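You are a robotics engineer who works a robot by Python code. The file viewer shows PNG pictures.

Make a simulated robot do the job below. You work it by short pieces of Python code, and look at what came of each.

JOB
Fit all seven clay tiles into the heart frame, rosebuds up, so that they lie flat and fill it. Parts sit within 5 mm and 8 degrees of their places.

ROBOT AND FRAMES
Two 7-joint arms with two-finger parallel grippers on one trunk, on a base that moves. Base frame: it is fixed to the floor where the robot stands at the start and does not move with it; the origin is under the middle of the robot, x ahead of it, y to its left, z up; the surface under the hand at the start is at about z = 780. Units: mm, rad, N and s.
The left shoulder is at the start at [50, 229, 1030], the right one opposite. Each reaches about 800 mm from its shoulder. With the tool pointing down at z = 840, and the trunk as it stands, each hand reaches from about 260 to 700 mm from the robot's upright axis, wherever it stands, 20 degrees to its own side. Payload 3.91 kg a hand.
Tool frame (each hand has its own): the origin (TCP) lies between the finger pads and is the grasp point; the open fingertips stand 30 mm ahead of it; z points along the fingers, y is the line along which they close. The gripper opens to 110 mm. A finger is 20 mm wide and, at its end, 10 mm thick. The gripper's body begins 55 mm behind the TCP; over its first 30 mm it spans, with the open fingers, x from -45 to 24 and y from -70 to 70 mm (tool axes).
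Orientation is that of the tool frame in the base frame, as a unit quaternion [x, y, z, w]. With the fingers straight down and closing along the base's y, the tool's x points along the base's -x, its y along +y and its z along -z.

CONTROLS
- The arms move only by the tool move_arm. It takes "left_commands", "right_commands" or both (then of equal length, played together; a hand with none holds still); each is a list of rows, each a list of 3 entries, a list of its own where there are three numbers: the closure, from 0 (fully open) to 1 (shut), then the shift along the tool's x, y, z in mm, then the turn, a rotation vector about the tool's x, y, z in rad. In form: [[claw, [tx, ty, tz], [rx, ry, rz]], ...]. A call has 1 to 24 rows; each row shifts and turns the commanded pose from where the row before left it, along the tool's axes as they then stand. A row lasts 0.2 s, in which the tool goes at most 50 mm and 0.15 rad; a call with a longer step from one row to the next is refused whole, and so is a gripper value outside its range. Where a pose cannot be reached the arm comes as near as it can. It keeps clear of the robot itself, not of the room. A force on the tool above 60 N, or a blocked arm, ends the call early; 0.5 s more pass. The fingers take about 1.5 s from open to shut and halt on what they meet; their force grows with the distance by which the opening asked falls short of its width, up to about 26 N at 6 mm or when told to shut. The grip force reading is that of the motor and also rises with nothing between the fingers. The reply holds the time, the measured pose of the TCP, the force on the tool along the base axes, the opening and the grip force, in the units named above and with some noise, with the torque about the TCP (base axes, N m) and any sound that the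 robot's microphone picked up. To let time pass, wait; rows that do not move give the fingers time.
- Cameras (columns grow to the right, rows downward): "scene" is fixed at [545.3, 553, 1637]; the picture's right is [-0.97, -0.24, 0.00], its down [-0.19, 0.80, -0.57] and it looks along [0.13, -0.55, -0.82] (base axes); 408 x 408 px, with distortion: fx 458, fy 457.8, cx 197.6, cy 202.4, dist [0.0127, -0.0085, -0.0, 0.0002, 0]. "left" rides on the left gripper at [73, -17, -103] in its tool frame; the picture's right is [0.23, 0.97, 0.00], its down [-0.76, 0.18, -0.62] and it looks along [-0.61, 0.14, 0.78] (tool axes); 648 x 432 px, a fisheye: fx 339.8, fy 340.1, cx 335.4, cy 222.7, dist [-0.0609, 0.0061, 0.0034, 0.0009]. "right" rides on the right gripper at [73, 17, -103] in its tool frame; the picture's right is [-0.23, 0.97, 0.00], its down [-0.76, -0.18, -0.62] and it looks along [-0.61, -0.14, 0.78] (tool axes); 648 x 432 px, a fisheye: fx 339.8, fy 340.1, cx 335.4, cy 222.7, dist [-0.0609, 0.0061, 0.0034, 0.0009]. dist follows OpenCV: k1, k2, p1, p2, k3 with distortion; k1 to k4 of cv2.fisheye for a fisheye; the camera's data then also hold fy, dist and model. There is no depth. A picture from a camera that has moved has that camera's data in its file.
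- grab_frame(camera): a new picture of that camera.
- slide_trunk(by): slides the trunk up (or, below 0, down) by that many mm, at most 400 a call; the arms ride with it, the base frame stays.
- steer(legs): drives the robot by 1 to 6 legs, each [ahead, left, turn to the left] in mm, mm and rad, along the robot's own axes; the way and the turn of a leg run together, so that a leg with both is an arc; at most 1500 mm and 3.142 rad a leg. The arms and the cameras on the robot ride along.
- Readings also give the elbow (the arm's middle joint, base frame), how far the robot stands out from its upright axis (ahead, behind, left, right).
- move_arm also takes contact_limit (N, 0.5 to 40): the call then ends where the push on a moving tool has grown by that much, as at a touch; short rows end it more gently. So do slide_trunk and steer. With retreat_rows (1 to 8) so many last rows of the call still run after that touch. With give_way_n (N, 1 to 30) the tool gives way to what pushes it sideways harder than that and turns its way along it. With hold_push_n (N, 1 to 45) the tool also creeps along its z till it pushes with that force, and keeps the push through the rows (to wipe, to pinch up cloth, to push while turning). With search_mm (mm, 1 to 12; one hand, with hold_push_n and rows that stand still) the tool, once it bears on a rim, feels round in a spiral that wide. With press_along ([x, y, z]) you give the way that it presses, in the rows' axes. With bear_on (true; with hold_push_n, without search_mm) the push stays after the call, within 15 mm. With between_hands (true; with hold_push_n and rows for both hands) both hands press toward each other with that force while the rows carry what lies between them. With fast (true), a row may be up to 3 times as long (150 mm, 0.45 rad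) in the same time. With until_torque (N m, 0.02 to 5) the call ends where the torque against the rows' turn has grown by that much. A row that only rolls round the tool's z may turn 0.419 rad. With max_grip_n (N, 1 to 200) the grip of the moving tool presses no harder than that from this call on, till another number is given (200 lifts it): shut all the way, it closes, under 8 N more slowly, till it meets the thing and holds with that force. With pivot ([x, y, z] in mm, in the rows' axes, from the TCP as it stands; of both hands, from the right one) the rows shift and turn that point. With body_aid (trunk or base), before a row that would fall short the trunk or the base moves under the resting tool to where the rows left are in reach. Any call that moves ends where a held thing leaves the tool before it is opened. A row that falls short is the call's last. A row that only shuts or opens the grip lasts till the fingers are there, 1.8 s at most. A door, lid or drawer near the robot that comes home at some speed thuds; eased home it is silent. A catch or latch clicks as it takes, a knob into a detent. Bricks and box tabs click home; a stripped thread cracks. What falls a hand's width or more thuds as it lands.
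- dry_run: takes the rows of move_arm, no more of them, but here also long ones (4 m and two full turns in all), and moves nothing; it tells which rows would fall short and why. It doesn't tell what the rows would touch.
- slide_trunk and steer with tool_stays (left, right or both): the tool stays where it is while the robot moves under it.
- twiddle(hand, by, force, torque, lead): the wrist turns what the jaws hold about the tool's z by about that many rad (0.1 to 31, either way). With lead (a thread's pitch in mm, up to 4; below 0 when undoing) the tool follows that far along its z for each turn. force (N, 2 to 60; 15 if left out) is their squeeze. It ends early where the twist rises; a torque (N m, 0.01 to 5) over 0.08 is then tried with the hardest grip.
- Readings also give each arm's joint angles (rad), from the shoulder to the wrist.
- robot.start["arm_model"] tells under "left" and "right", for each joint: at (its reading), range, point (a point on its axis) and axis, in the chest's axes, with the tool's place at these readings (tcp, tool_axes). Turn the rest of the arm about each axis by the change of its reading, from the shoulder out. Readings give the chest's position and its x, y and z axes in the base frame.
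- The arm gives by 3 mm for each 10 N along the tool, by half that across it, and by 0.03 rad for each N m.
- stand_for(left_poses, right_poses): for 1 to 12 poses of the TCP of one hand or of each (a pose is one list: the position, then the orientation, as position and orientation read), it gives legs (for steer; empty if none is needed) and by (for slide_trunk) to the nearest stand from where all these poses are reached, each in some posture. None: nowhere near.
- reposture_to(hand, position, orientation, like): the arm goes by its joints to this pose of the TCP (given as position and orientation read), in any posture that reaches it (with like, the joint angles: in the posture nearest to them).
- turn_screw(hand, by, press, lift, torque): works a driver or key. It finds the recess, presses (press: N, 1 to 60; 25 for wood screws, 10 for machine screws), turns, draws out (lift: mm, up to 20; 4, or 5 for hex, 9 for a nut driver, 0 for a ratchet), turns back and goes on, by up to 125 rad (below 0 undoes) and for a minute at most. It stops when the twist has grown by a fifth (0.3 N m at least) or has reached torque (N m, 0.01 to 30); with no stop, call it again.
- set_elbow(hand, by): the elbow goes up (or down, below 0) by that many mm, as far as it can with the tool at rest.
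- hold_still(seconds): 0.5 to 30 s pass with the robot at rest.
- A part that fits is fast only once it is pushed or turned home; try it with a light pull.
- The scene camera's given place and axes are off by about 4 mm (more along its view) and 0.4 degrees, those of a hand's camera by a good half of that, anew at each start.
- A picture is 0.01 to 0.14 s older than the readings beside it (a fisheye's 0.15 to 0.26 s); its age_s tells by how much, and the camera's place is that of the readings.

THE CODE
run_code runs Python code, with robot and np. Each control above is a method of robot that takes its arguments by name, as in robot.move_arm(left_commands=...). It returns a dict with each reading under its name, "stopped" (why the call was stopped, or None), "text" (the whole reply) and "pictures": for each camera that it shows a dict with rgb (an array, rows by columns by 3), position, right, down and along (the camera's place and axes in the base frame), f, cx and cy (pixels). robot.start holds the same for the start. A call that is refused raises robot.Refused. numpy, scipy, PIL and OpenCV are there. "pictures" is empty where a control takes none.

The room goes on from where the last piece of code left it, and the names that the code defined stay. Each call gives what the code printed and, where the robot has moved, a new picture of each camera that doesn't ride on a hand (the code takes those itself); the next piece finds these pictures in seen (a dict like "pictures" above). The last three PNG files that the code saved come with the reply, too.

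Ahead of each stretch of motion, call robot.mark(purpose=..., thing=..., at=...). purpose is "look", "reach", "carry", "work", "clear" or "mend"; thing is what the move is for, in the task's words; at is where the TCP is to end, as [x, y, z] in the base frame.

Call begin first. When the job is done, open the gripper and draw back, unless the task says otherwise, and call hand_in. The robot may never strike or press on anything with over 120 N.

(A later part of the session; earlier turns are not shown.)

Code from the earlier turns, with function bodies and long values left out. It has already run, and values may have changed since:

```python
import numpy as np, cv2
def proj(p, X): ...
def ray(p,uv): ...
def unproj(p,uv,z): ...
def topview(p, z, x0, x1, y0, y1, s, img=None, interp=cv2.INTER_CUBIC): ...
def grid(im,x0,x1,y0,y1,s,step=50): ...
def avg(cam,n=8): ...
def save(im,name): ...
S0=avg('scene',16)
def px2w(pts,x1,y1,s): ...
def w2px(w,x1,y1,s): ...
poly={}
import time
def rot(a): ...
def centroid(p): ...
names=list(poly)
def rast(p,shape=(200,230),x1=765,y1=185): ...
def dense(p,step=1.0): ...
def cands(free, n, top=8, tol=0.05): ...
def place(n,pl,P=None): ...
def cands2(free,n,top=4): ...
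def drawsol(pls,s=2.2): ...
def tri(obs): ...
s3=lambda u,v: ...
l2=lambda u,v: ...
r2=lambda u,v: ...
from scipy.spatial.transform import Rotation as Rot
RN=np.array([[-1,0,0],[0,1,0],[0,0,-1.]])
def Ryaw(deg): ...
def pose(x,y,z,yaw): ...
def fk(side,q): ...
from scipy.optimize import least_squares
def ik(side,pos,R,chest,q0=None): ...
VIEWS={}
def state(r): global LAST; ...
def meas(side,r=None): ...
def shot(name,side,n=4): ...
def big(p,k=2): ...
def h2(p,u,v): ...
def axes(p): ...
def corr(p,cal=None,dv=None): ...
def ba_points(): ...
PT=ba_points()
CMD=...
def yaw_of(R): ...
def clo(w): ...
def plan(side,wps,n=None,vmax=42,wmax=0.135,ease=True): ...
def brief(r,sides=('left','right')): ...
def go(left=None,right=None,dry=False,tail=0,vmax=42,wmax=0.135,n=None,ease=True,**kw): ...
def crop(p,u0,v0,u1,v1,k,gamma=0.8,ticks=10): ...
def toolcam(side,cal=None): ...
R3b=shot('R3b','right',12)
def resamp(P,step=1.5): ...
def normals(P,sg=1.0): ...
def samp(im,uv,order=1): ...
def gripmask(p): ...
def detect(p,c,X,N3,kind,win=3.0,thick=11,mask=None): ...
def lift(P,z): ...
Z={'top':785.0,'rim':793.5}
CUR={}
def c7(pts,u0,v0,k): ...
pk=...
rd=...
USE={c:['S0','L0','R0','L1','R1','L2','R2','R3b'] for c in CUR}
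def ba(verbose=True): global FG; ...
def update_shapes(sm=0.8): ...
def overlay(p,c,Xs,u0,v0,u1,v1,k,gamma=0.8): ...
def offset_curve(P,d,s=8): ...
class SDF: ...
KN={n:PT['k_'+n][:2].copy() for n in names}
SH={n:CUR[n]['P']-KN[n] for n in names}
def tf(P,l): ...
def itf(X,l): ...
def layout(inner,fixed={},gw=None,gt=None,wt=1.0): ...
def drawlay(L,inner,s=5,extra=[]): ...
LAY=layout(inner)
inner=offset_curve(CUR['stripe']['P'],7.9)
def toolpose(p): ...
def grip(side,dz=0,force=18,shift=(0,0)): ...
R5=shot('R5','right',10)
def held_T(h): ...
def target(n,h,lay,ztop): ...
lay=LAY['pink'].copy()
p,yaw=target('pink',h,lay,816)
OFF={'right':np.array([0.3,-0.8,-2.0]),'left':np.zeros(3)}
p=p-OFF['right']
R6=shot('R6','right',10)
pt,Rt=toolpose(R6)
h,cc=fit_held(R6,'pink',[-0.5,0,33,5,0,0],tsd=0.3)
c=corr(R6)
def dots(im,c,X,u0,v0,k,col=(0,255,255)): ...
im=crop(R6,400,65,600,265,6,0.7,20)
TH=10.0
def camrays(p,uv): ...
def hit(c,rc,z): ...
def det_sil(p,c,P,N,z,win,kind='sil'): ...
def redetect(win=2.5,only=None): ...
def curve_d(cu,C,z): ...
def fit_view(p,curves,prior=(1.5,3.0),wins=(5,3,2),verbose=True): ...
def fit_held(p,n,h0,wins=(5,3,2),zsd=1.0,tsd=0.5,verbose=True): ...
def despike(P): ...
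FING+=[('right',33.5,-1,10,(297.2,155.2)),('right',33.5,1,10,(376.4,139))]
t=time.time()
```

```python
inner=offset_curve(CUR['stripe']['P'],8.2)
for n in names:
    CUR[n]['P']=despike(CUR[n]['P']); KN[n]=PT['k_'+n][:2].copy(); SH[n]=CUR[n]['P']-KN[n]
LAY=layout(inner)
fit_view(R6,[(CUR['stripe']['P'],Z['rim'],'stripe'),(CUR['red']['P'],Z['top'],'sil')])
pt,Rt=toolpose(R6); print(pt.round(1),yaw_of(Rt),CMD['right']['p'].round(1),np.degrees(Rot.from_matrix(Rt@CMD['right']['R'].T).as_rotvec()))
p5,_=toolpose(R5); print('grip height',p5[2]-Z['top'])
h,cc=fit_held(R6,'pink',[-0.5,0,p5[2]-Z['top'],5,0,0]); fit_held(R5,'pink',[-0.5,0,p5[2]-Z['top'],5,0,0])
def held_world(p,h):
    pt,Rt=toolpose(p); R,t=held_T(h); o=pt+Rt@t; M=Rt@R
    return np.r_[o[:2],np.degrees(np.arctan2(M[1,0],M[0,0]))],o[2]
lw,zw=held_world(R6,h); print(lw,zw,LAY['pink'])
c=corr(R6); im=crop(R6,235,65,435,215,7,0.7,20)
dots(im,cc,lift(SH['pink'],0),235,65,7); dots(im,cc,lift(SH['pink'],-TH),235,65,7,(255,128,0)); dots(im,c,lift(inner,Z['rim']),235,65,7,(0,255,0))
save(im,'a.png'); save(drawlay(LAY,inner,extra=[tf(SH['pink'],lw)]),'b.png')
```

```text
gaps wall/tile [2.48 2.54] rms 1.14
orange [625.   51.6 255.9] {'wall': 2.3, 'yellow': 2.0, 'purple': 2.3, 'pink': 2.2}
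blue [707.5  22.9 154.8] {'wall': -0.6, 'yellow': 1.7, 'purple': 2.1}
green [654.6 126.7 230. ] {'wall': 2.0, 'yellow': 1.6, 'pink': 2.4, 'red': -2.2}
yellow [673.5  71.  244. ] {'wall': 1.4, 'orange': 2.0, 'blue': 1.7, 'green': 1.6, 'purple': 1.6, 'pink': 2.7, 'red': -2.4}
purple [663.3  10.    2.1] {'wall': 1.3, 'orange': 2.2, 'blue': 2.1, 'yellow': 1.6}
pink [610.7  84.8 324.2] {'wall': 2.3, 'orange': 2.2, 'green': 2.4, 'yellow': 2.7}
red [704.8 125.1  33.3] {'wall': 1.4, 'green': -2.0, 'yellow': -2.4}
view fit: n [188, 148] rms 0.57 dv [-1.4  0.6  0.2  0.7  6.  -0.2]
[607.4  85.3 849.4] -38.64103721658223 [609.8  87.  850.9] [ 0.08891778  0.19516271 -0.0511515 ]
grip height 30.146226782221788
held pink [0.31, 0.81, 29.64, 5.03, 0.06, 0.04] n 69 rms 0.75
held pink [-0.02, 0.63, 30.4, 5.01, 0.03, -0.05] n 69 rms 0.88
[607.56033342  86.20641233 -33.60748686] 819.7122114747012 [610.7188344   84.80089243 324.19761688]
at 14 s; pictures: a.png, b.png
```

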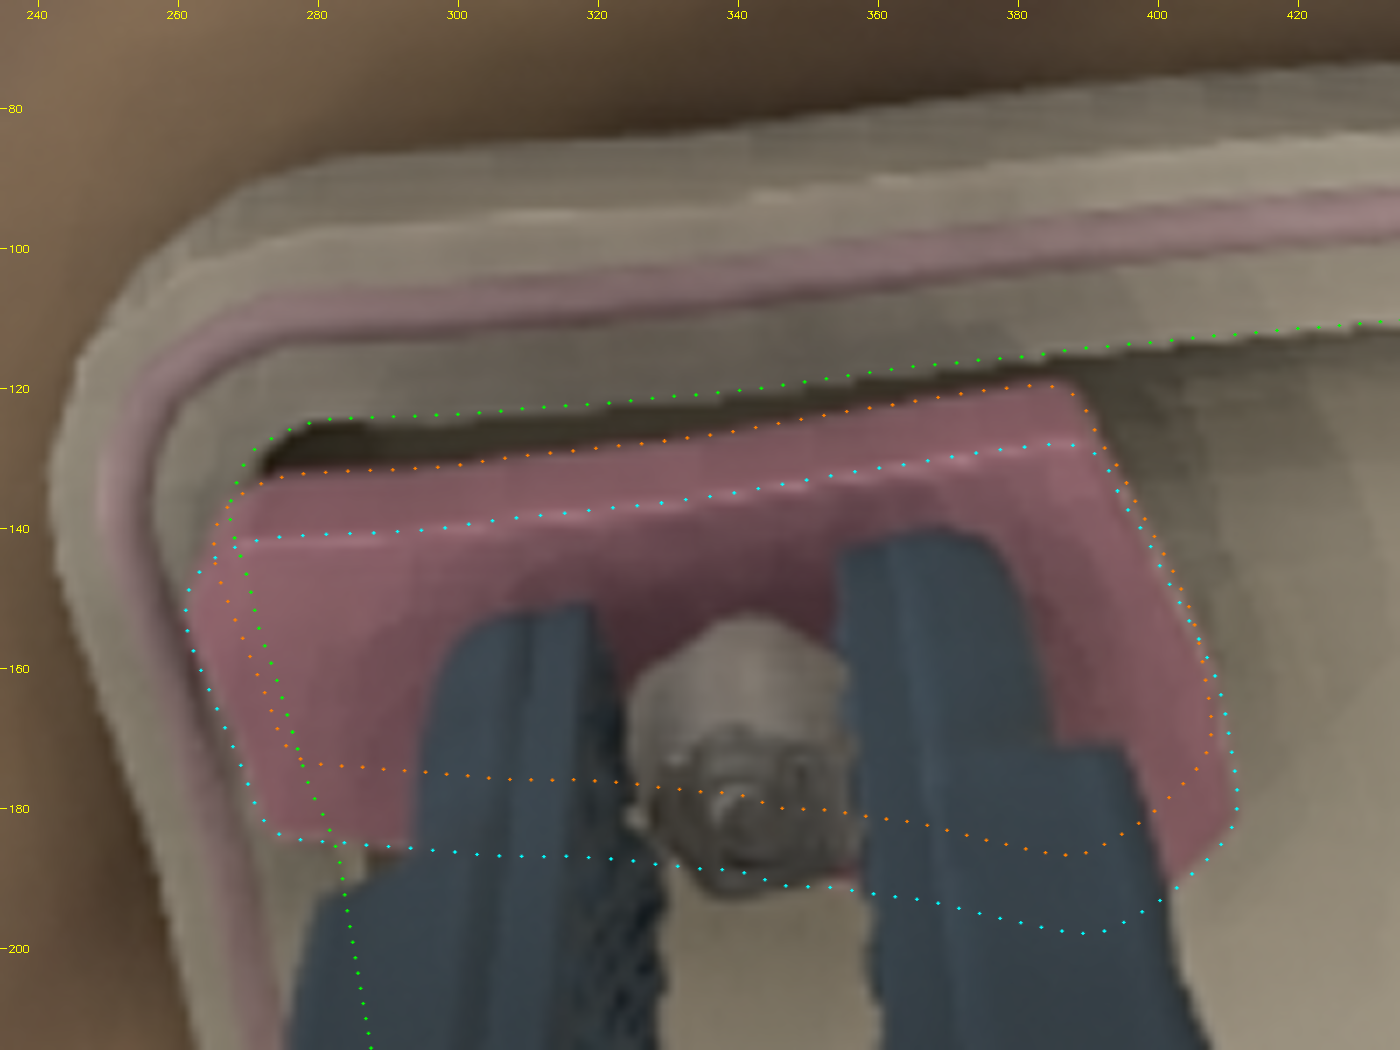

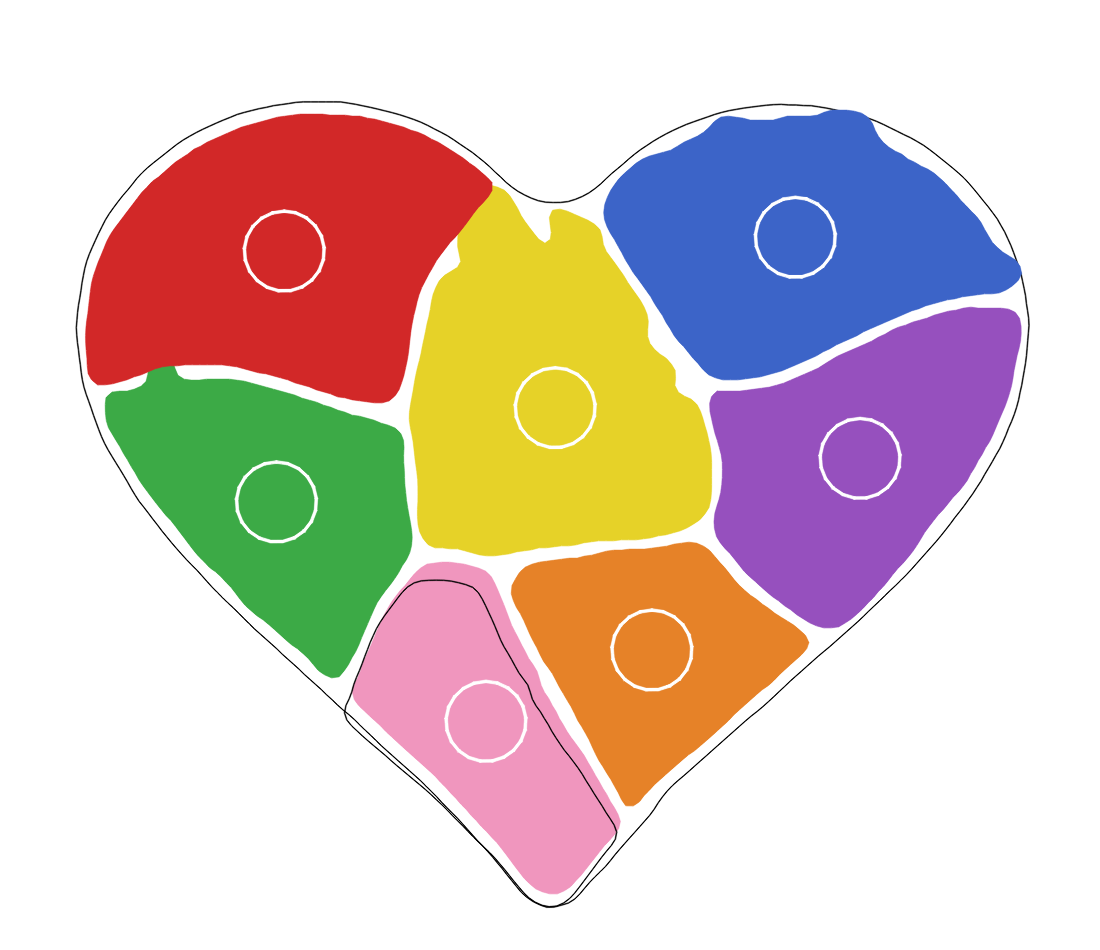

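```python
def redetect(win=2.5,only=None):
    for cn,cu in CUR.items():
        if only and cn not in only: continue
        cu['N']=normals(cu['P']); cu['obs']={}
        for v in USE[cn]:
            p=VIEWS[v]; c=corr(p); kind=cu['kind']
            if kind=='sil' and np.linalg.norm(c['position']-np.r_[cu['P'].mean(0),790])>300: kind='tile'
            o=det_sil(p,c,cu['P'],cu['N'],Z[cu['z']],win,kind)
            if len(o[0])>12: cu['obs'][v]=o
Z.update(top=790.2,rim=799.8)
for n in names:
    if n not in('pink','red'): CUR[n]['P']=resamp(unproj(corr(S0),proj(S0,lift(poly[n],790)),Z['top'])[:,:2])
CUR['pink']['P']=resamp(unproj(corr(R3b),pk,Z['top'])[:,:2]); CUR['red']['P']=resamp(unproj(corr(R3b),rd,Z['top'])[:,:2])
for it in range(3):
    redetect(2.5 if it<2 else 2); ba(it==2); update_shapes()
    for n in names: CUR[n]['P']=despike(CUR[n]['P'])
print({k:v.round(1).tolist() for k,v in PT.items()})
# outer wall of the frame: top edge and foot
outer=offset_curve(CUR['stripe']['P'],-6.2); No=normals(outer)
for v in ['R3b','R6']:
    p=VIEWS[v]; c=corr(p); face=((c['position'][:2]-outer)*No).sum(1); ok=face>35
    i1,u1,_=detect(p,c,lift(outer[ok],Z['rim']),lift(No[ok],0),'dark',3); i2,u2,_=detect(p,c,lift(outer[ok],Z['rim']-19),lift(No[ok],0),'dark',3)
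    d1=((unproj(c,u1,Z['rim'])[:,:2]-outer[ok][i1])*No[ok][i1]).sum(1)
    print(v,len(i1),len(i2),'top edge offset',np.median(d1).round(2),'foot',[(hh,np.median(((unproj(c,u2,Z['rim']-hh)[:,:2]-outer[ok][i2])*No[ok][i2]).sum(1)).round(2)) for hh in (16,18,20,22)])
ok=((corr(R6)['position'][:2]-outer)*No).sum(1)<-10
i1,u1,_=detect(R6,corr(R6),lift(outer[ok],Z['rim']),lift(No[ok],0),'dark',3); print('far side top edge',np.percentile(((unproj(corr(R6),u1,Z['rim'])[:,:2]-outer[ok][i1])*No[ok][i1]).sum(1),[25,50,75]).round(2))
for v in ['R3b','R4','R5','R6']: print(v,toolpose(VIEWS[v])[0].round(1),VIEWS[v]['tcp'])
```

```text
rms 0.21 cal [[-0.3, 0.6, 3.5, -2.3, -0.1, -0.7], [-2.5, 0.9, -0.8, -4.7, 0.3, -3.5], [1.5, -0.6, 4.0, 0.6, 4.9, -1.6]] fg [ 1.1 -0.  -0.3] z [790.7 800.6] [1. 1.]
{'L0': [0.4, 0.1, -0.7, 0.2, -0.0, 0.6], 'L1': [0.5, 0.0, 0.4, 0.3, -1.8, 0.2], 'L2': [-0.6, -0.5, -0.1, -0.7, 0.9, -1.1], 'R0': [0.3, 0.4, 0.6, 0.1, -1.5, 0.4], 'R1': [0.0, -0.5, 0.4, -0.6, -0.7, -0.4], 'R2': [-0.5, 0.4, 0.4, 0.5, 0.3, 0.0], 'R3b': [-0.1, -0.2, -1.0, 0.0, 0.5, 0.4], 'R4': [0.0, 0.2, -0.1, 0.7, 0.3, 0.4], 'R5': [0.7, -1.1, 0.2, -0.1, -0.1, -0.1], 'R6': [-1.1, 0.7, -0.8, -0.2, 1.2, -1.3], 'S0': [-0.0, -0.1, -0.0, -0.0, 0.1, -0.0]}
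{'k_red': [503.0, -115.3, 798.6], 'k_pink': [491.6, 13.0, 799.2], 'k_yellow': [762.0, -336.7, 797.4], 'k_green': [815.5, -147.2, 798.1], 'k_blue': [821.6, 140.1, 800.0], 'k_orange': [827.9, 288.3, 799.8], 'k_purple': [721.0, 334.9, 799.8], 'f_yel': [691.6, -113.8, 797.3], 'f_pink': [667.0, -110.7, 797.9], 'f_white': [655.6, -115.5, 797.2], 'c_red': [466.6, -115.6, 784.0], 't_fr': [893.4, -402.7, 777.6], 't_nr': [396.1, -402.1, 776.1], 't_nl': [393.9, 700.8, 771.2], 'tail': [507.3, 297.3, 885.7]}
R3b 35 50 top edge offset 0.21 foot [(16, np.float64(2.23)), (18, np.float64(0.81)), (20, np.float64(-0.61)), (22, np.float64(-2.01))]
R6 73 73 top edge offset -0.27 foot [(16, np.float64(0.43)), (18, np.float64(-0.08)), (20, np.float64(-0.61)), (22, np.float64(-1.14))]
far side top edge [-0.84 -0.69 -0.52]
R3b [492.2  13.5 873.3] [491.6  13.7 875.7]
R4 [491.9  13.4 825. ] [490.7  14.7 824.9]
R5 [491.1  12.8 822.5] [490.5  14.2 824.4]
R6 [608.2  85.2 848.7] [608.9  85.8 849.3]
at 14 s; pictures: none, as the robot has not moved
```

```python
inner=offset_curve(CUR['stripe']['P'],8.35)
for n in names:
    KN[n]=PT['k_'+n][:2].copy(); SH[n]=CUR[n]['P']-KN[n]
LAY=layout(inner)
fit_view(R6,[(CUR['stripe']['P'],Z['rim'],'stripe'),(CUR['red']['P'],Z['top'],'sil')])
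pt,Rt=toolpose(R6); print(pt.round(1),yaw_of(Rt),CMD['right']['p'].round(1))
p5,_=toolpose(R5); gh=p5[2]-Z['top']; print('grip height',gh)
h,cc=fit_held(R6,'pink',[-0.5,0,gh,5,0,0]); fit_held(R5,'pink',[-0.5,0,gh,5,0,0])
lw,zw=held_world(R6,h); print(lw,zw,LAY['pink'])
save(drawlay(LAY,inner,extra=[tf(SH['pink'],lw)]),'b.png')
```

```text
gaps wall/tile [1.37 0.89] rms 0.54
orange [624.5  52.2 256.4] {'wall': 1.0, 'yellow': -0.0, 'purple': 0.7, 'pink': 0.3}
blue [707.8  22.8 154.1] {'wall': 0.8, 'yellow': 0.1, 'purple': 0.7}
green [655.5 127.1 230. ] {'wall': 0.8, 'yellow': 0.3, 'pink': 0.8, 'red': 0.7}
yellow [673.7  72.  245.3] {'wall': 3.1, 'orange': 0.2, 'blue': 0.1, 'green': 0.2, 'purple': 0.5, 'pink': 1.3, 'red': 0.5}
purple [663.2  10.6   1.4] {'wall': 1.0, 'orange': 0.7, 'blue': 0.6, 'yellow': 0.5}
pink [610.8  85.3 324.6] {'wall': 1.3, 'orange': 0.2, 'green': 0.8, 'yellow': 1.3}
red [706.7 125.   32.3] {'wall': 0.9, 'green': 0.7, 'yellow': 0.5}
view fit: n [187, 149] rms 0.5 dv [-0.9  0.9 -0.6 -1.1  2.5 -1.8]
[608.2  85.3 848.8] -38.73524245140906 [609.8  87.  850.9]
grip height 31.84574318384182
held pink [-0.32, 0.45, 31.17, 4.95, 0.07, -0.0] n 70 rms 0.84
held pink [-0.74, 0.26, 32.15, 4.94, 0.03, -0.03] n 70 rms 0.9
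[608.77802578  85.48830067 -33.78373647] 817.6718841403703 [610.78582629  85.34286334 324.58603404]
at 14 s; pictures: b.png
```

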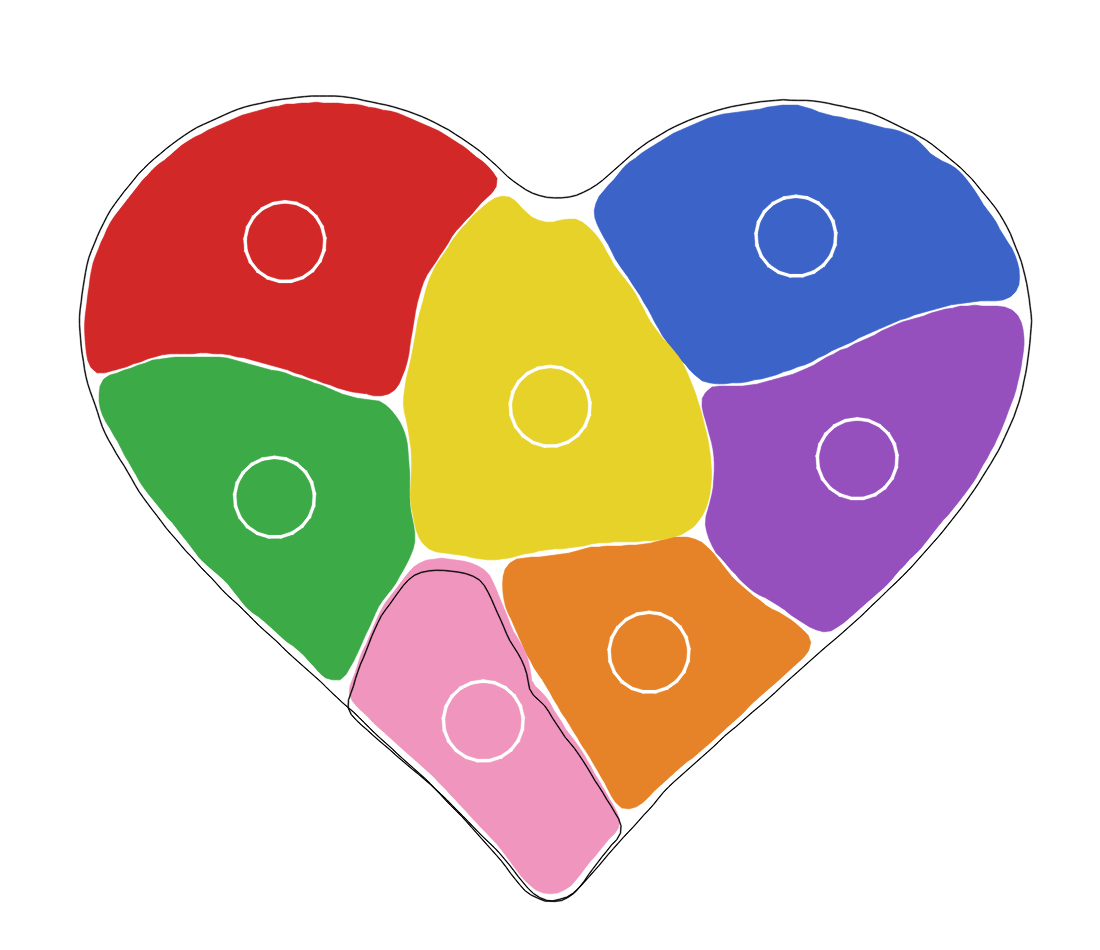

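```python
def rows_abs(side,poses):
    c=CMD[side]; p,R=c['p'],c['R']; rows=[]
    for q in poses:
        Rq=Ryaw(q[3]) if len(q)<6 else Rot.from_rotvec(q[5]).as_matrix()@Ryaw(q[3]); cl=c['c'] if len(q)<5 or q[4] is None else q[4]
        rows.append([float(cl),(R.T@(np.array(q[:3])-p)).tolist(),Rot.from_matrix(R.T@Rq).as_rotvec().tolist()]); p,R=np.array(q[:3],float),Rq
    return rows,dict(p=p,R=R,yaw=poses[-1][3],c=rows[-1][0])
def run(side,poses,**kw):
    rows,end=rows_abs(side,poses); r=robot.move_arm(**{side+'_commands':rows},**kw); state(r); CMD[side].update(end); brief(r,[side]); return r
def lower(side,d,dyaw,drop,limit=4,pre=5.0,step=1.5):
    c=CMD[side]; x,y,z=c['p']; w=c['yaw']
    poses=[(x+d[0]*.6,y+d[1]*.6,z-pre*.3,w+dyaw*.6),(x+d[0],y+d[1],z-pre*.7,w+dyaw),(x+d[0],y+d[1],z-pre,w+dyaw)]
    k=int(np.ceil((drop-pre)/step))
    poses+=[(x+d[0],y+d[1],z-pre-(drop-pre)*(i+1)/k,w+dyaw) for i in range(k)]
    poses+=[poses[-1]]*2
    return run(side,poses,contact_limit=limit)
robot.mark(purpose='carry',thing='pink clay tile',at=[610.8,85,831.5])
r=lower('right',(2.3,-0.2),-1.6,17.8)
print(r['text'])
R7=shot('R7','right',10); save(crop(R7,225,75,445,225,6,0.7,20),'a.png')
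```

```text
t 16.9 stopped: stopped in row 12 (right hand): the force on the tool changed by as much as was asked; the commanded pose now lies on the row's line, as far along as the tool got
right [611.1  86.8 836.4] yaw -40.0 err [-1.  -0.   3.3] [-0.15 -0.07  0.2 ] w 14.0 g 17.2 F [-0.6, 0.6, -0.5] T [-0.02, -0.03, 0.0] elbow [577.5, -205.4, 1084.2] q [1.35, 0.07, -1.74, 1.56, -1.8, 1.39, -0.92]
  >> right joints allow a turn about the tool's z of [4.363, -2.094]
  >> stopped in row 12 (right hand) the force on the tool changed by as much as was asked; the commanded pose now lies on the row's line, as far along as the tool got
t: 16.9
left_position: [625.4, 281.3, 1184.2]
left_orientation: [-0.001, 1.0, 0.0, 0.0]
left_contact_force: [0.2, -0.9, 0.6]
left_torque: [-0.02, 0.02, 0.0]
left_width: 110.0
left_grasp_force: 0.0
left_joint angles: [1.967, 0.935, -1.365, 1.796, -1.194, 2.014, -2.169]
left_elbow: [456.5, 494.4, 1241.7]
right_position: [611.1, 86.8, 836.4]
right_orientation: [0.342, 0.94, -0.001, 0.001]
right_contact_force: [-0.6, 0.6, -0.5]
right_torque: [-0.02, -0.03, 0.0]
right_width: 14.0
right_grasp_force: 17.2
right_joint angles: [1.346, 0.07, -1.738, 1.555, -1.798, 1.389, -0.918]
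right_elbow: [577.5, -205.4, 1084.2]
right joints allow a turn about the tool's z of: [4.363, -2.094]
trunk travel left (down, up): [-378.0, 125.0]
robot x, y, heading: [225.3, 23.3, 0.007]
stands out: [447.0, 295.0, 534.0, 295.0]
chest position: [225.3, 24.6, 1158.5]
chest axes: [[1.0, 0.0009, 0.0001], [-0.0009, 1.0, 0.0], [-0.0001, 0.0, 1.0]]
stopped in row 12 (right hand): the force on the tool changed by as much as was asked; the commanded pose now lies on the row's line, as far along as the tool got
at 17 s; pictures: scene, a.png
```

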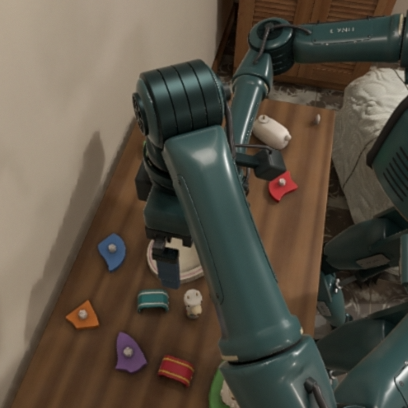

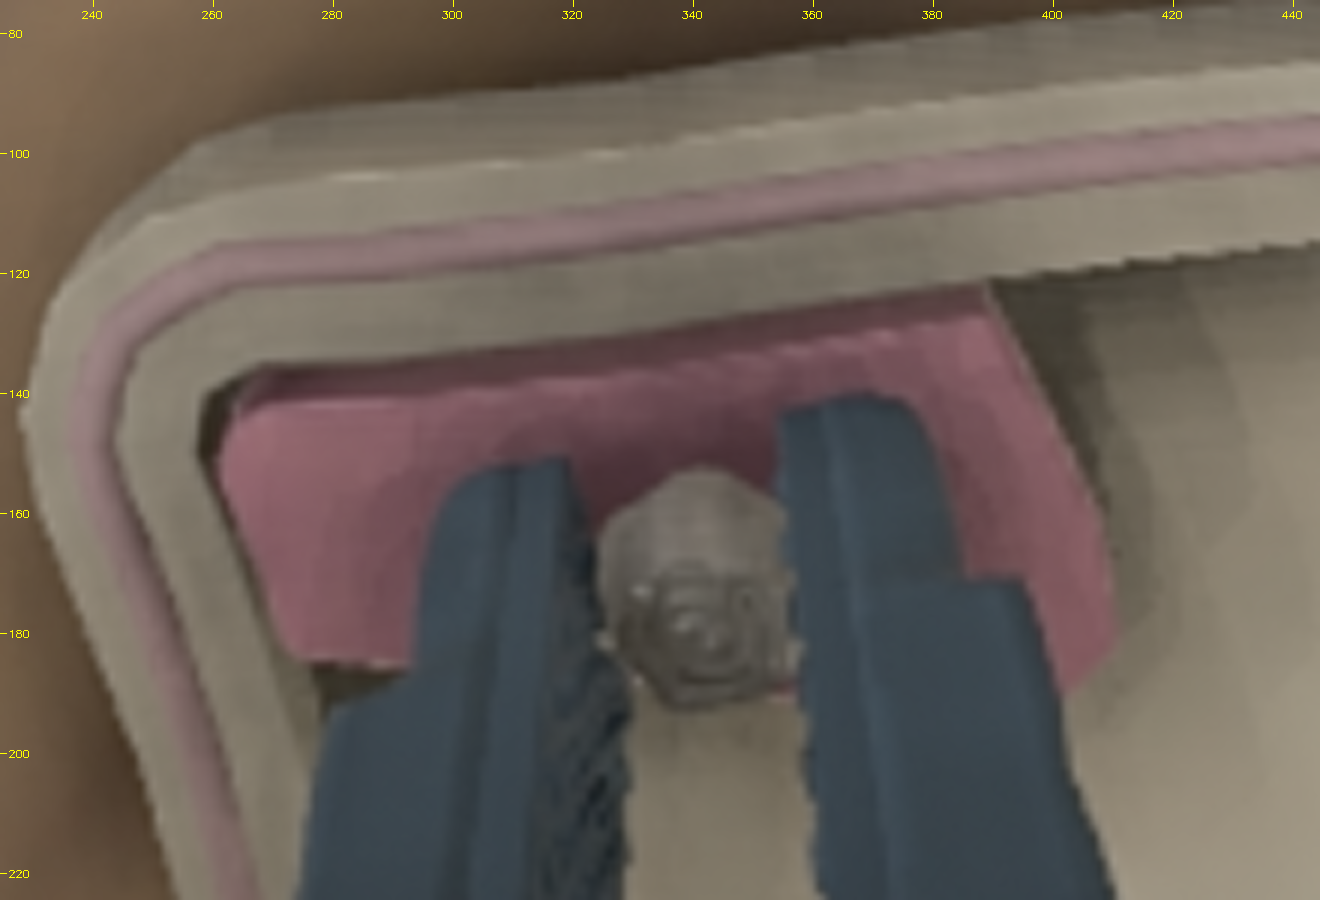

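```python
fit_view(R7,[(CUR['stripe']['P'],Z['rim'],'stripe'),(CUR['red']['P'],Z['top'],'sil')])
pt,Rt=toolpose(R7); print(pt.round(1),yaw_of(Rt),CMD['right']['p'].round(1),R7['position'],R6['position'])
lw,zw=held_world(R7,h); print(lw,zw,LAY['pink'])
FW=SDF(inner); print('gap',-FW(tf(SH['pink'],lw)).max())
c=corr(R7); im=crop(R7,225,75,445,225,6,0.7,20)
dots(im,cc,lift(SH['pink'],0),225,75,6); dots(im,c,lift(inner,Z['rim']-0.6),225,75,6,(0,255,0))
save(im,'a.png')
L3=shot('L3','left',6); save(big(L3),'b.png')
```

```text
view fit: n [184, 149] rms 0.68 dv [-0.4  0.3 -0.1 -0.6  0.1 -0.7]
[611.2  86.  835.4] -40.0576316051496 [612.1  86.8 833.1] [566.6 145.9 938.4] [562.8 143.4 952.4]
[611.78244006  86.05405071 -35.1060746 ] 804.2256459802364 [610.78582629  85.34286334 324.58603404]
gap 1.4322985037743774
at 17 s; pictures: a.png, b.png
```

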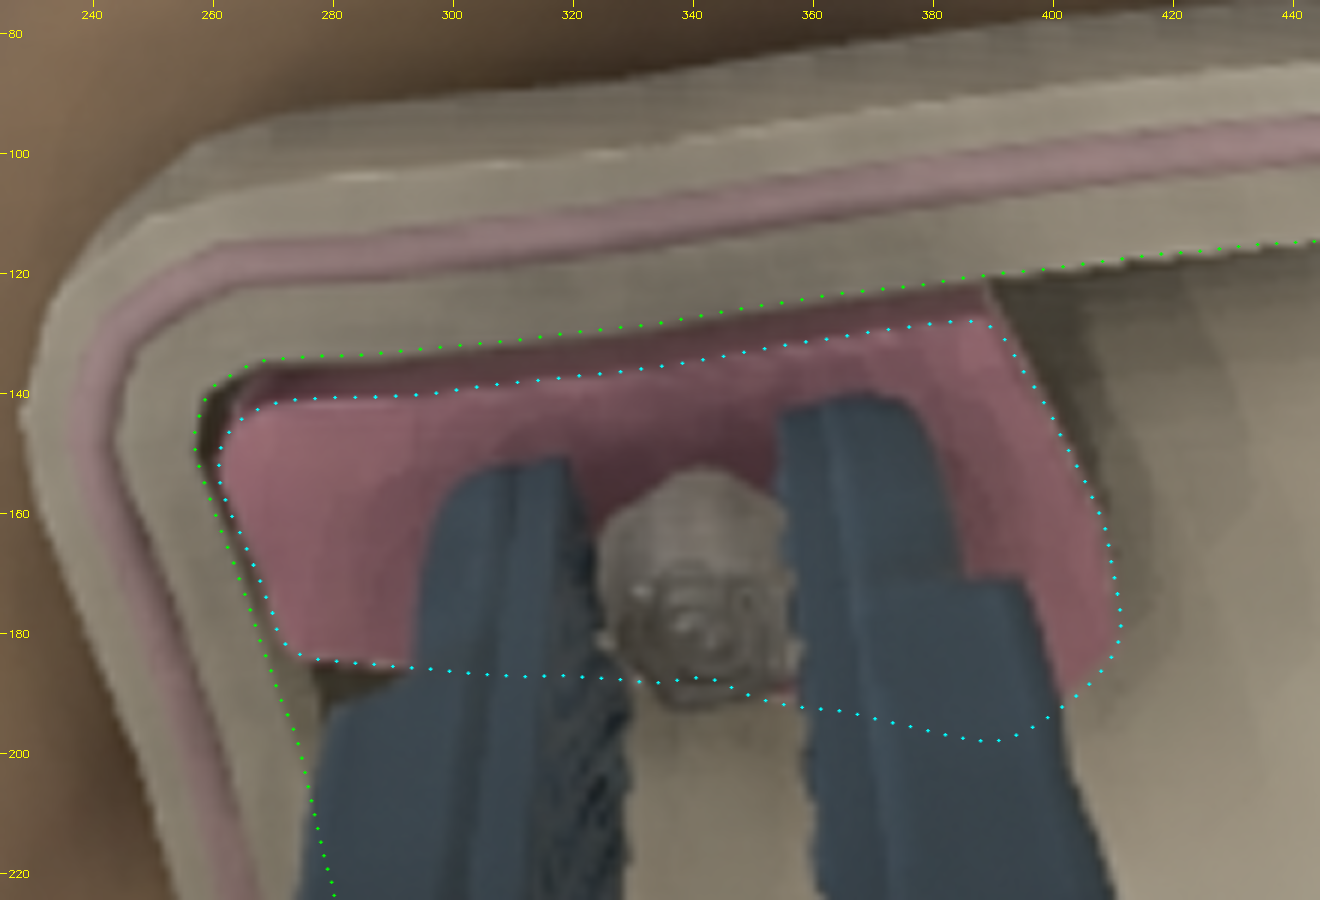

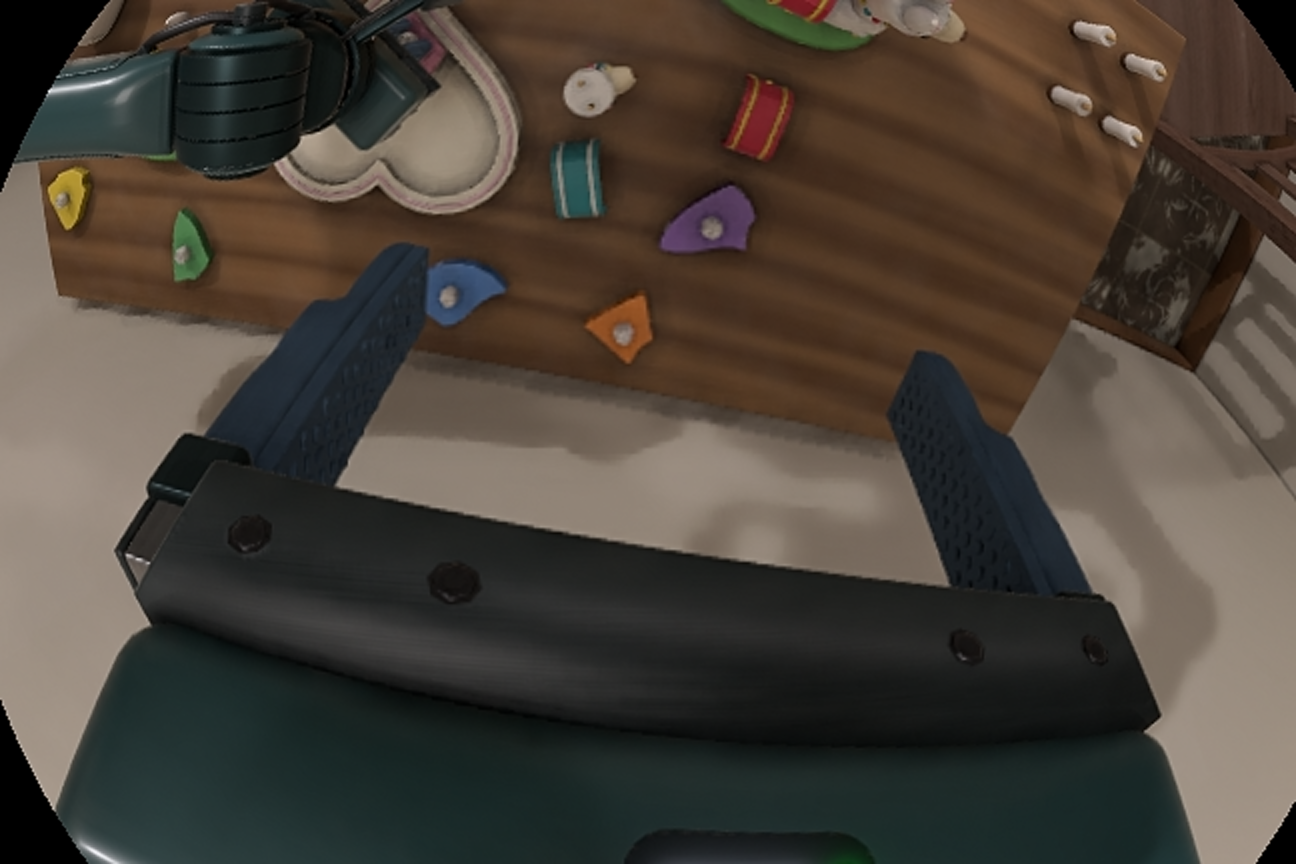

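```python
Ni=normals(inner)
for v in ['R6','R7']:
    p=VIEWS[v]; c=corr(p); im=crop(p,480,90,600,250,6,0.8,20)
    dots(im,c,lift(inner,Z['rim']-0.6)[::2],480,90,6,(0,255,0)); dots(im,c,lift(inner,793)[::2],480,90,6,(255,0,0)); dots(im,c,lift(inner,790)[::2],480,90,6,(0,0,255))
    save(im,v+'.png')
    j=np.argmin(np.linalg.norm(inner-[728,140],axis=1))
    for jj in (j-8,j,j+8):
        zs=np.arange(804,784,-1.); I=samp(p['rgb'],proj(c,np.c_[np.tile(inner[jj],(len(zs),1)),zs])).mean(-1); print(v,dict(zip(zs.astype(int).tolist(),I.round().astype(int).tolist())))
```

```text
R6 {804: 126, 803: 126, 802: 128, 801: 131, 800: 110, 799: 82, 798: 79, 797: 78, 796: 76, 795: 74, 794: 73, 793: 70, 792: 74, 791: 84, 790: 87, 789: 90, 788: 95, 787: 98, 786: 100, 785: 102}
R6 {804: 123, 803: 124, 802: 128, 801: 131, 800: 112, 799: 79, 798: 73, 797: 73, 796: 71, 795: 70, 794: 68, 793: 66, 792: 69, 791: 75, 790: 82, 789: 84, 788: 88, 787: 92, 786: 95, 785: 99}
R6 {804: 123, 803: 126, 802: 128, 801: 122, 800: 96, 799: 70, 798: 65, 797: 65, 796: 63, 795: 61, 794: 60, 793: 57, 792: 59, 791: 67, 790: 77, 789: 80, 788: 83, 787: 86, 786: 88, 785: 90}
R7 {804: 133, 803: 130, 802: 131, 801: 131, 800: 107, 799: 85, 798: 83, 797: 80, 796: 78, 795: 76, 794: 74, 793: 71, 792: 72, 791: 85, 790: 91, 789: 95, 788: 100, 787: 103, 786: 107, 785: 109}
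R7 {804: 127, 803: 129, 802: 130, 801: 131, 800: 105, 799: 77, 798: 73, 797: 71, 796: 69, 795: 68, 794: 68, 793: 65, 792: 64, 791: 84, 790: 91, 789: 92, 788: 94, 787: 97, 786: 99, 785: 103}
R7 {804: 128, 803: 131, 802: 133, 801: 133, 800: 98, 799: 73, 798: 71, 797: 69, 796: 67, 795: 64, 794: 63, 793: 63, 792: 67, 791: 76, 790: 80, 789: 81, 788: 85, 787: 87, 786: 90, 785: 91}
at 17 s; pictures: R6.png, R7.png
```

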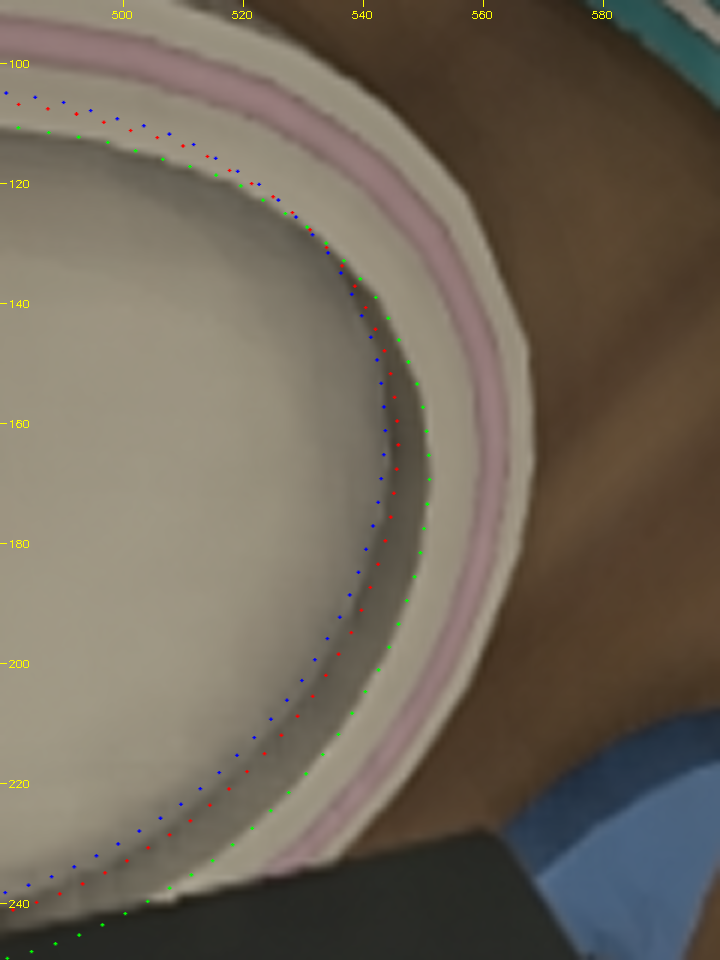

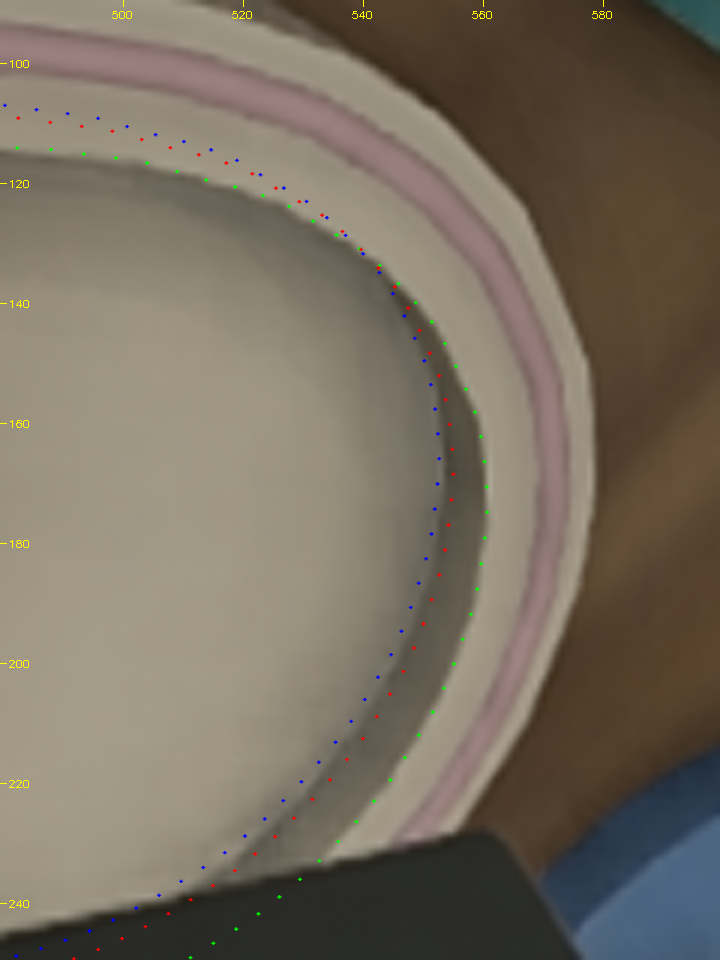

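```python
CMD['right']['p']=np.array([612.1,86.8,837.2])
robot.mark(purpose='work',thing='pink clay tile',at=[610.3,85.6,833.5])
x,y,z=CMD['right']['p']; w=CMD['right']['yaw']
r=run('right',[(x-.9,y-.4,z-.8,w),(x-.9,y-.4,z-2,w)]+[(x-.9,y-.4,z-2,w)]*3)
R8=shot('R8','right',10)
fit_view(R8,[(CUR['stripe']['P'],Z['rim'],'stripe'),(CUR['red']['P'],Z['top'],'sil')])
pt,Rt=toolpose(R8); print(pt.round(1),yaw_of(Rt),CMD['right']['p'].round(1),R8['position'])
lw,zw=held_world(R8,h); print(lw,zw); print('gap',-FW(tf(SH['pink'],lw)).max())
c=corr(R8); im=crop(R8,225,75,445,225,6,0.7,20)
dots(im,cc,lift(SH['pink'],0),225,75,6); dots(im,c,lift(inner,Z['rim']-0.6),225,75,6,(0,255,0))
save(im,'a.png')
```

```text
t 18.0 stopped: None
right [610.1  85.3 834.7] yaw -40.0 err [-1.1 -1.1 -0.5] [-0.15 -0.07  0.2 ] w 14.0 g 16.6 F [1.3, 0.0, 3.0] T [-0.04, 0.04, 0.0] elbow [577.5, -205.4, 1084.2] q [1.35, 0.07, -1.74, 1.56, -1.8, 1.39, -0.92]
  >> left_mean force [-0.27, 0.15, -0.21]
  >> right_mean force [0.49, -0.06, 2.67]
  >> right joints allow a turn about the tool's z of [4.363, -2.094]
view fit: n [183, 150] rms 0.69 dv [-1.  -0.9 -0.3  0.2 -0.5 -1.2]
[610.4  85.9 835.4] -40.09148634116239 [611.2  86.4 835.2] [566.4 147.  938.5]
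[610.95189721  85.94191655 -35.13993257] 804.2187223748118
gap 0.9249366514002427
at 18 s; pictures: scene, a.png
```

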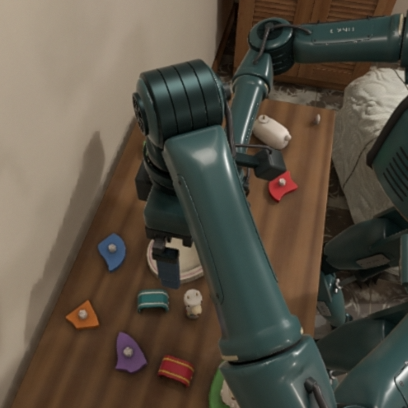

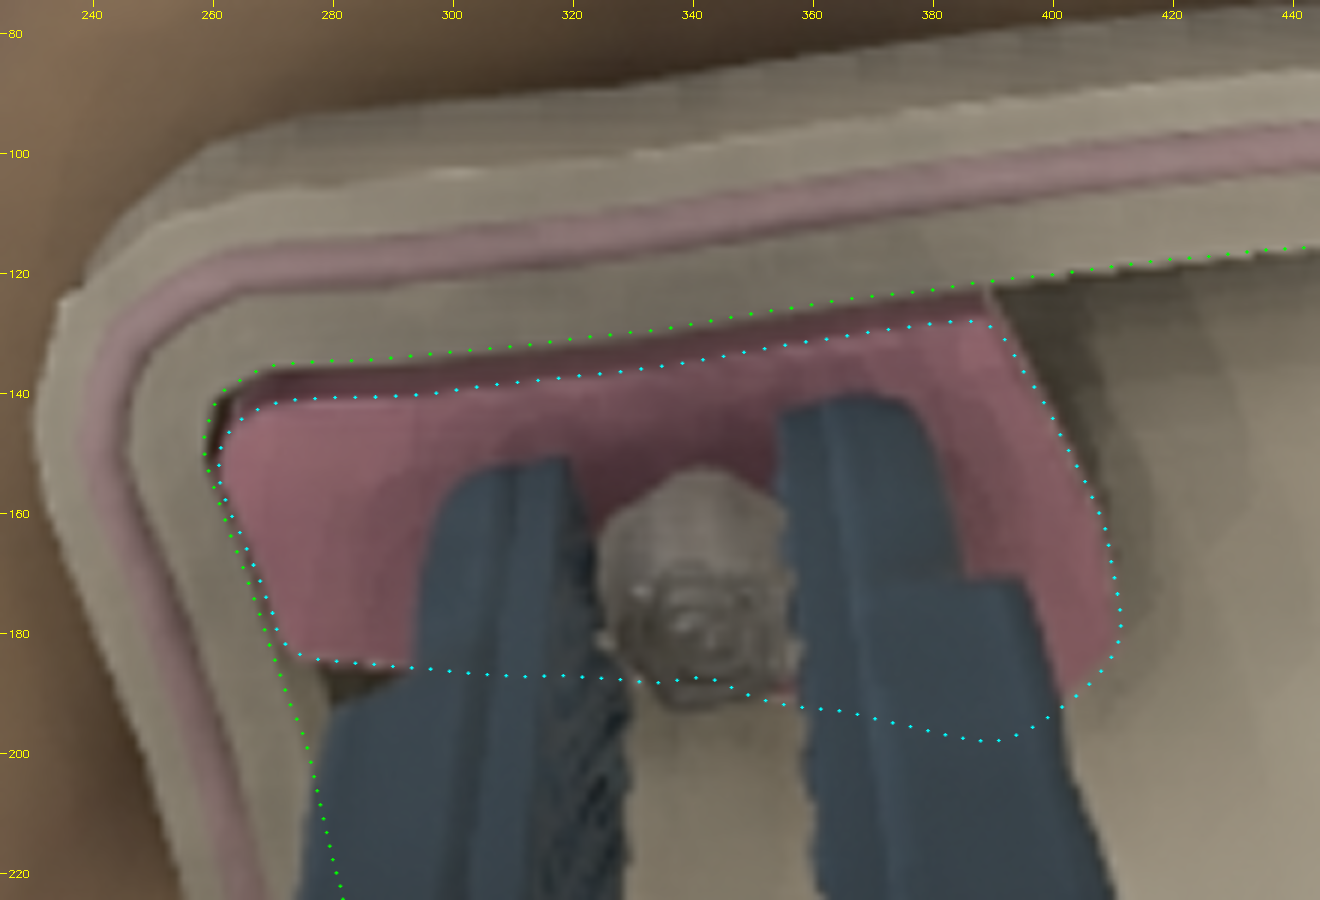

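```python
def release(side,thing,up=32,w=28,drift=(0,0),dyaw=0):
    c=CMD[side]; x,y,z=c['p']; a=c['yaw']
    robot.mark(purpose='clear',thing=thing,at=[round(x+drift[0],1),round(y+drift[1],1),round(z+up,1)])
    return run(side,[(x,y,z,a,clo(w)),(x,y,z+5,a,clo(w)),(x,y,z+16,a,clo(w)),(x+drift[0]*.6,y+drift[1]*.6,z+16+(up-16)*.7,a+dyaw*.6,clo(w+10)),(x+drift[0],y+drift[1],z+up,a+dyaw,clo(w+20)),(x+drift[0],y+drift[1],z+up,a+dyaw,clo(w+20))])
PLACED={'pink':np.array([610.9,85.7,-35.1])}
release('right','pink clay tile',up=40)
R9=shot('R9','right',10)
fit_view(R9,[(CUR['stripe']['P'],Z['rim'],'stripe'),(CUR['red']['P'],Z['top'],'sil')])
print(toolpose(R9)[0].round(1))
ZP=803.6
c=corr(R9); im=crop(R9,225,45,445,215,6,0.7,20)
dots(im,c,lift(tf(SH['pink'],PLACED['pink']),ZP),225,45,6); dots(im,c,lift(inner,Z['rim']-0.6),225,45,6,(0,255,0))
save(im,'a.png')
```

```text
t 19.7 stopped: None
right [610.   85.7 875.2] yaw -40.1 err [-1.2 -0.7  0. ] [-0.15 -0.07  0.06] w 48.6 g 0.1 F [-0.2, 0.4, -0.4] T [-0.01, 0.01, 0.0] elbow [583.3, -212.3, 1109.0] q [1.41, 0.09, -1.69, 1.61, -1.74, 1.45, -0.9]
  >> right joints allow a turn about the tool's z of [4.189, -2.094]
view fit: n [219, 147] rms 0.51 dv [ 0.5 -1.2 -1.3  1.8  0.6  0.4]
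[609.6  84.7 873.1]
at 20 s; pictures: scene, a.png
```

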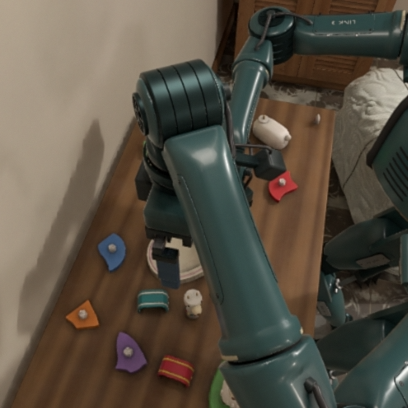

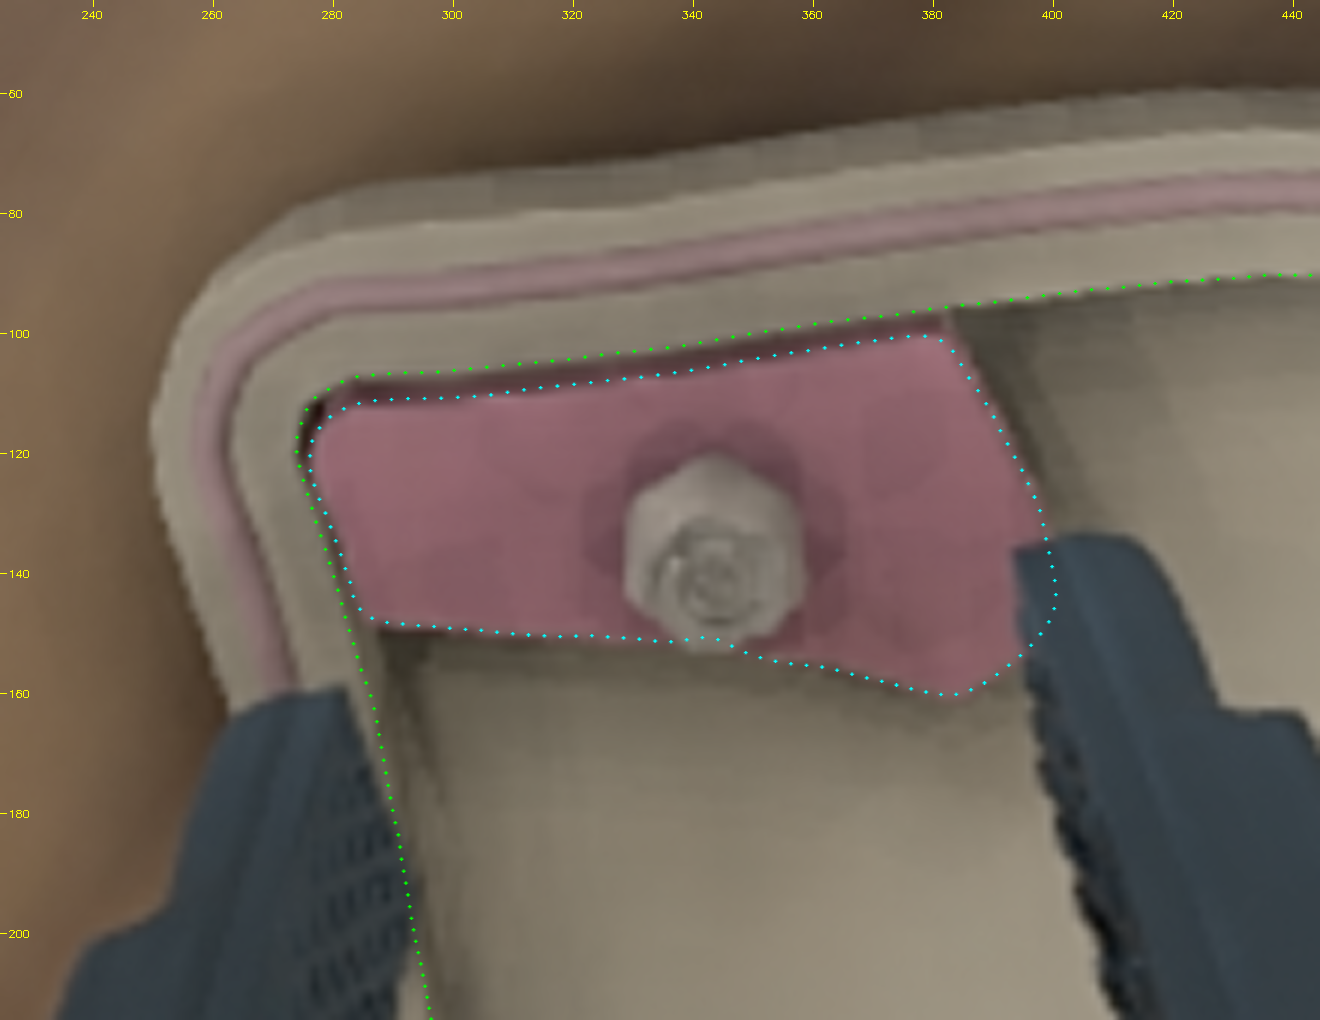

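```python
OFF['right']=np.array([-1.3,-1.5,-2.1])
p=np.r_[KN['green'],870]-OFF['right']
go(right=[(*p,8,60)],dry=True)
robot.mark(purpose='reach',thing='green clay tile',at=p.round(1).tolist())
go(right=[(*p,8,60)],tail=2)
R10=shot('R10','right',10); save(big(R10),'a.png')
```

```text
10 rows: every row is in reach
t 22.6 stopped: None
right [ 815.9 -146.7  870.9] yaw 8.0 err [-0.9 -1.  -1.2] [-0.13  0.22  0.02] w 59.6 g 0.0 F [0.4, 0.4, -0.1] T [-0.01, -0.04, -0.03] elbow [566.4, -304.9, 1116.2] q [1.44, 0.4, -1.66, 1.03, -1.6, 1.39, -2.65]
  >> left_mean force [-0.06, -0.11, 0.32]
  >> right_mean force [0.2, -0.15, 0.18]
  >> right joints allow a turn about the tool's z of [5.585, -0.349]
at 23 s; pictures: scene, a.png
```

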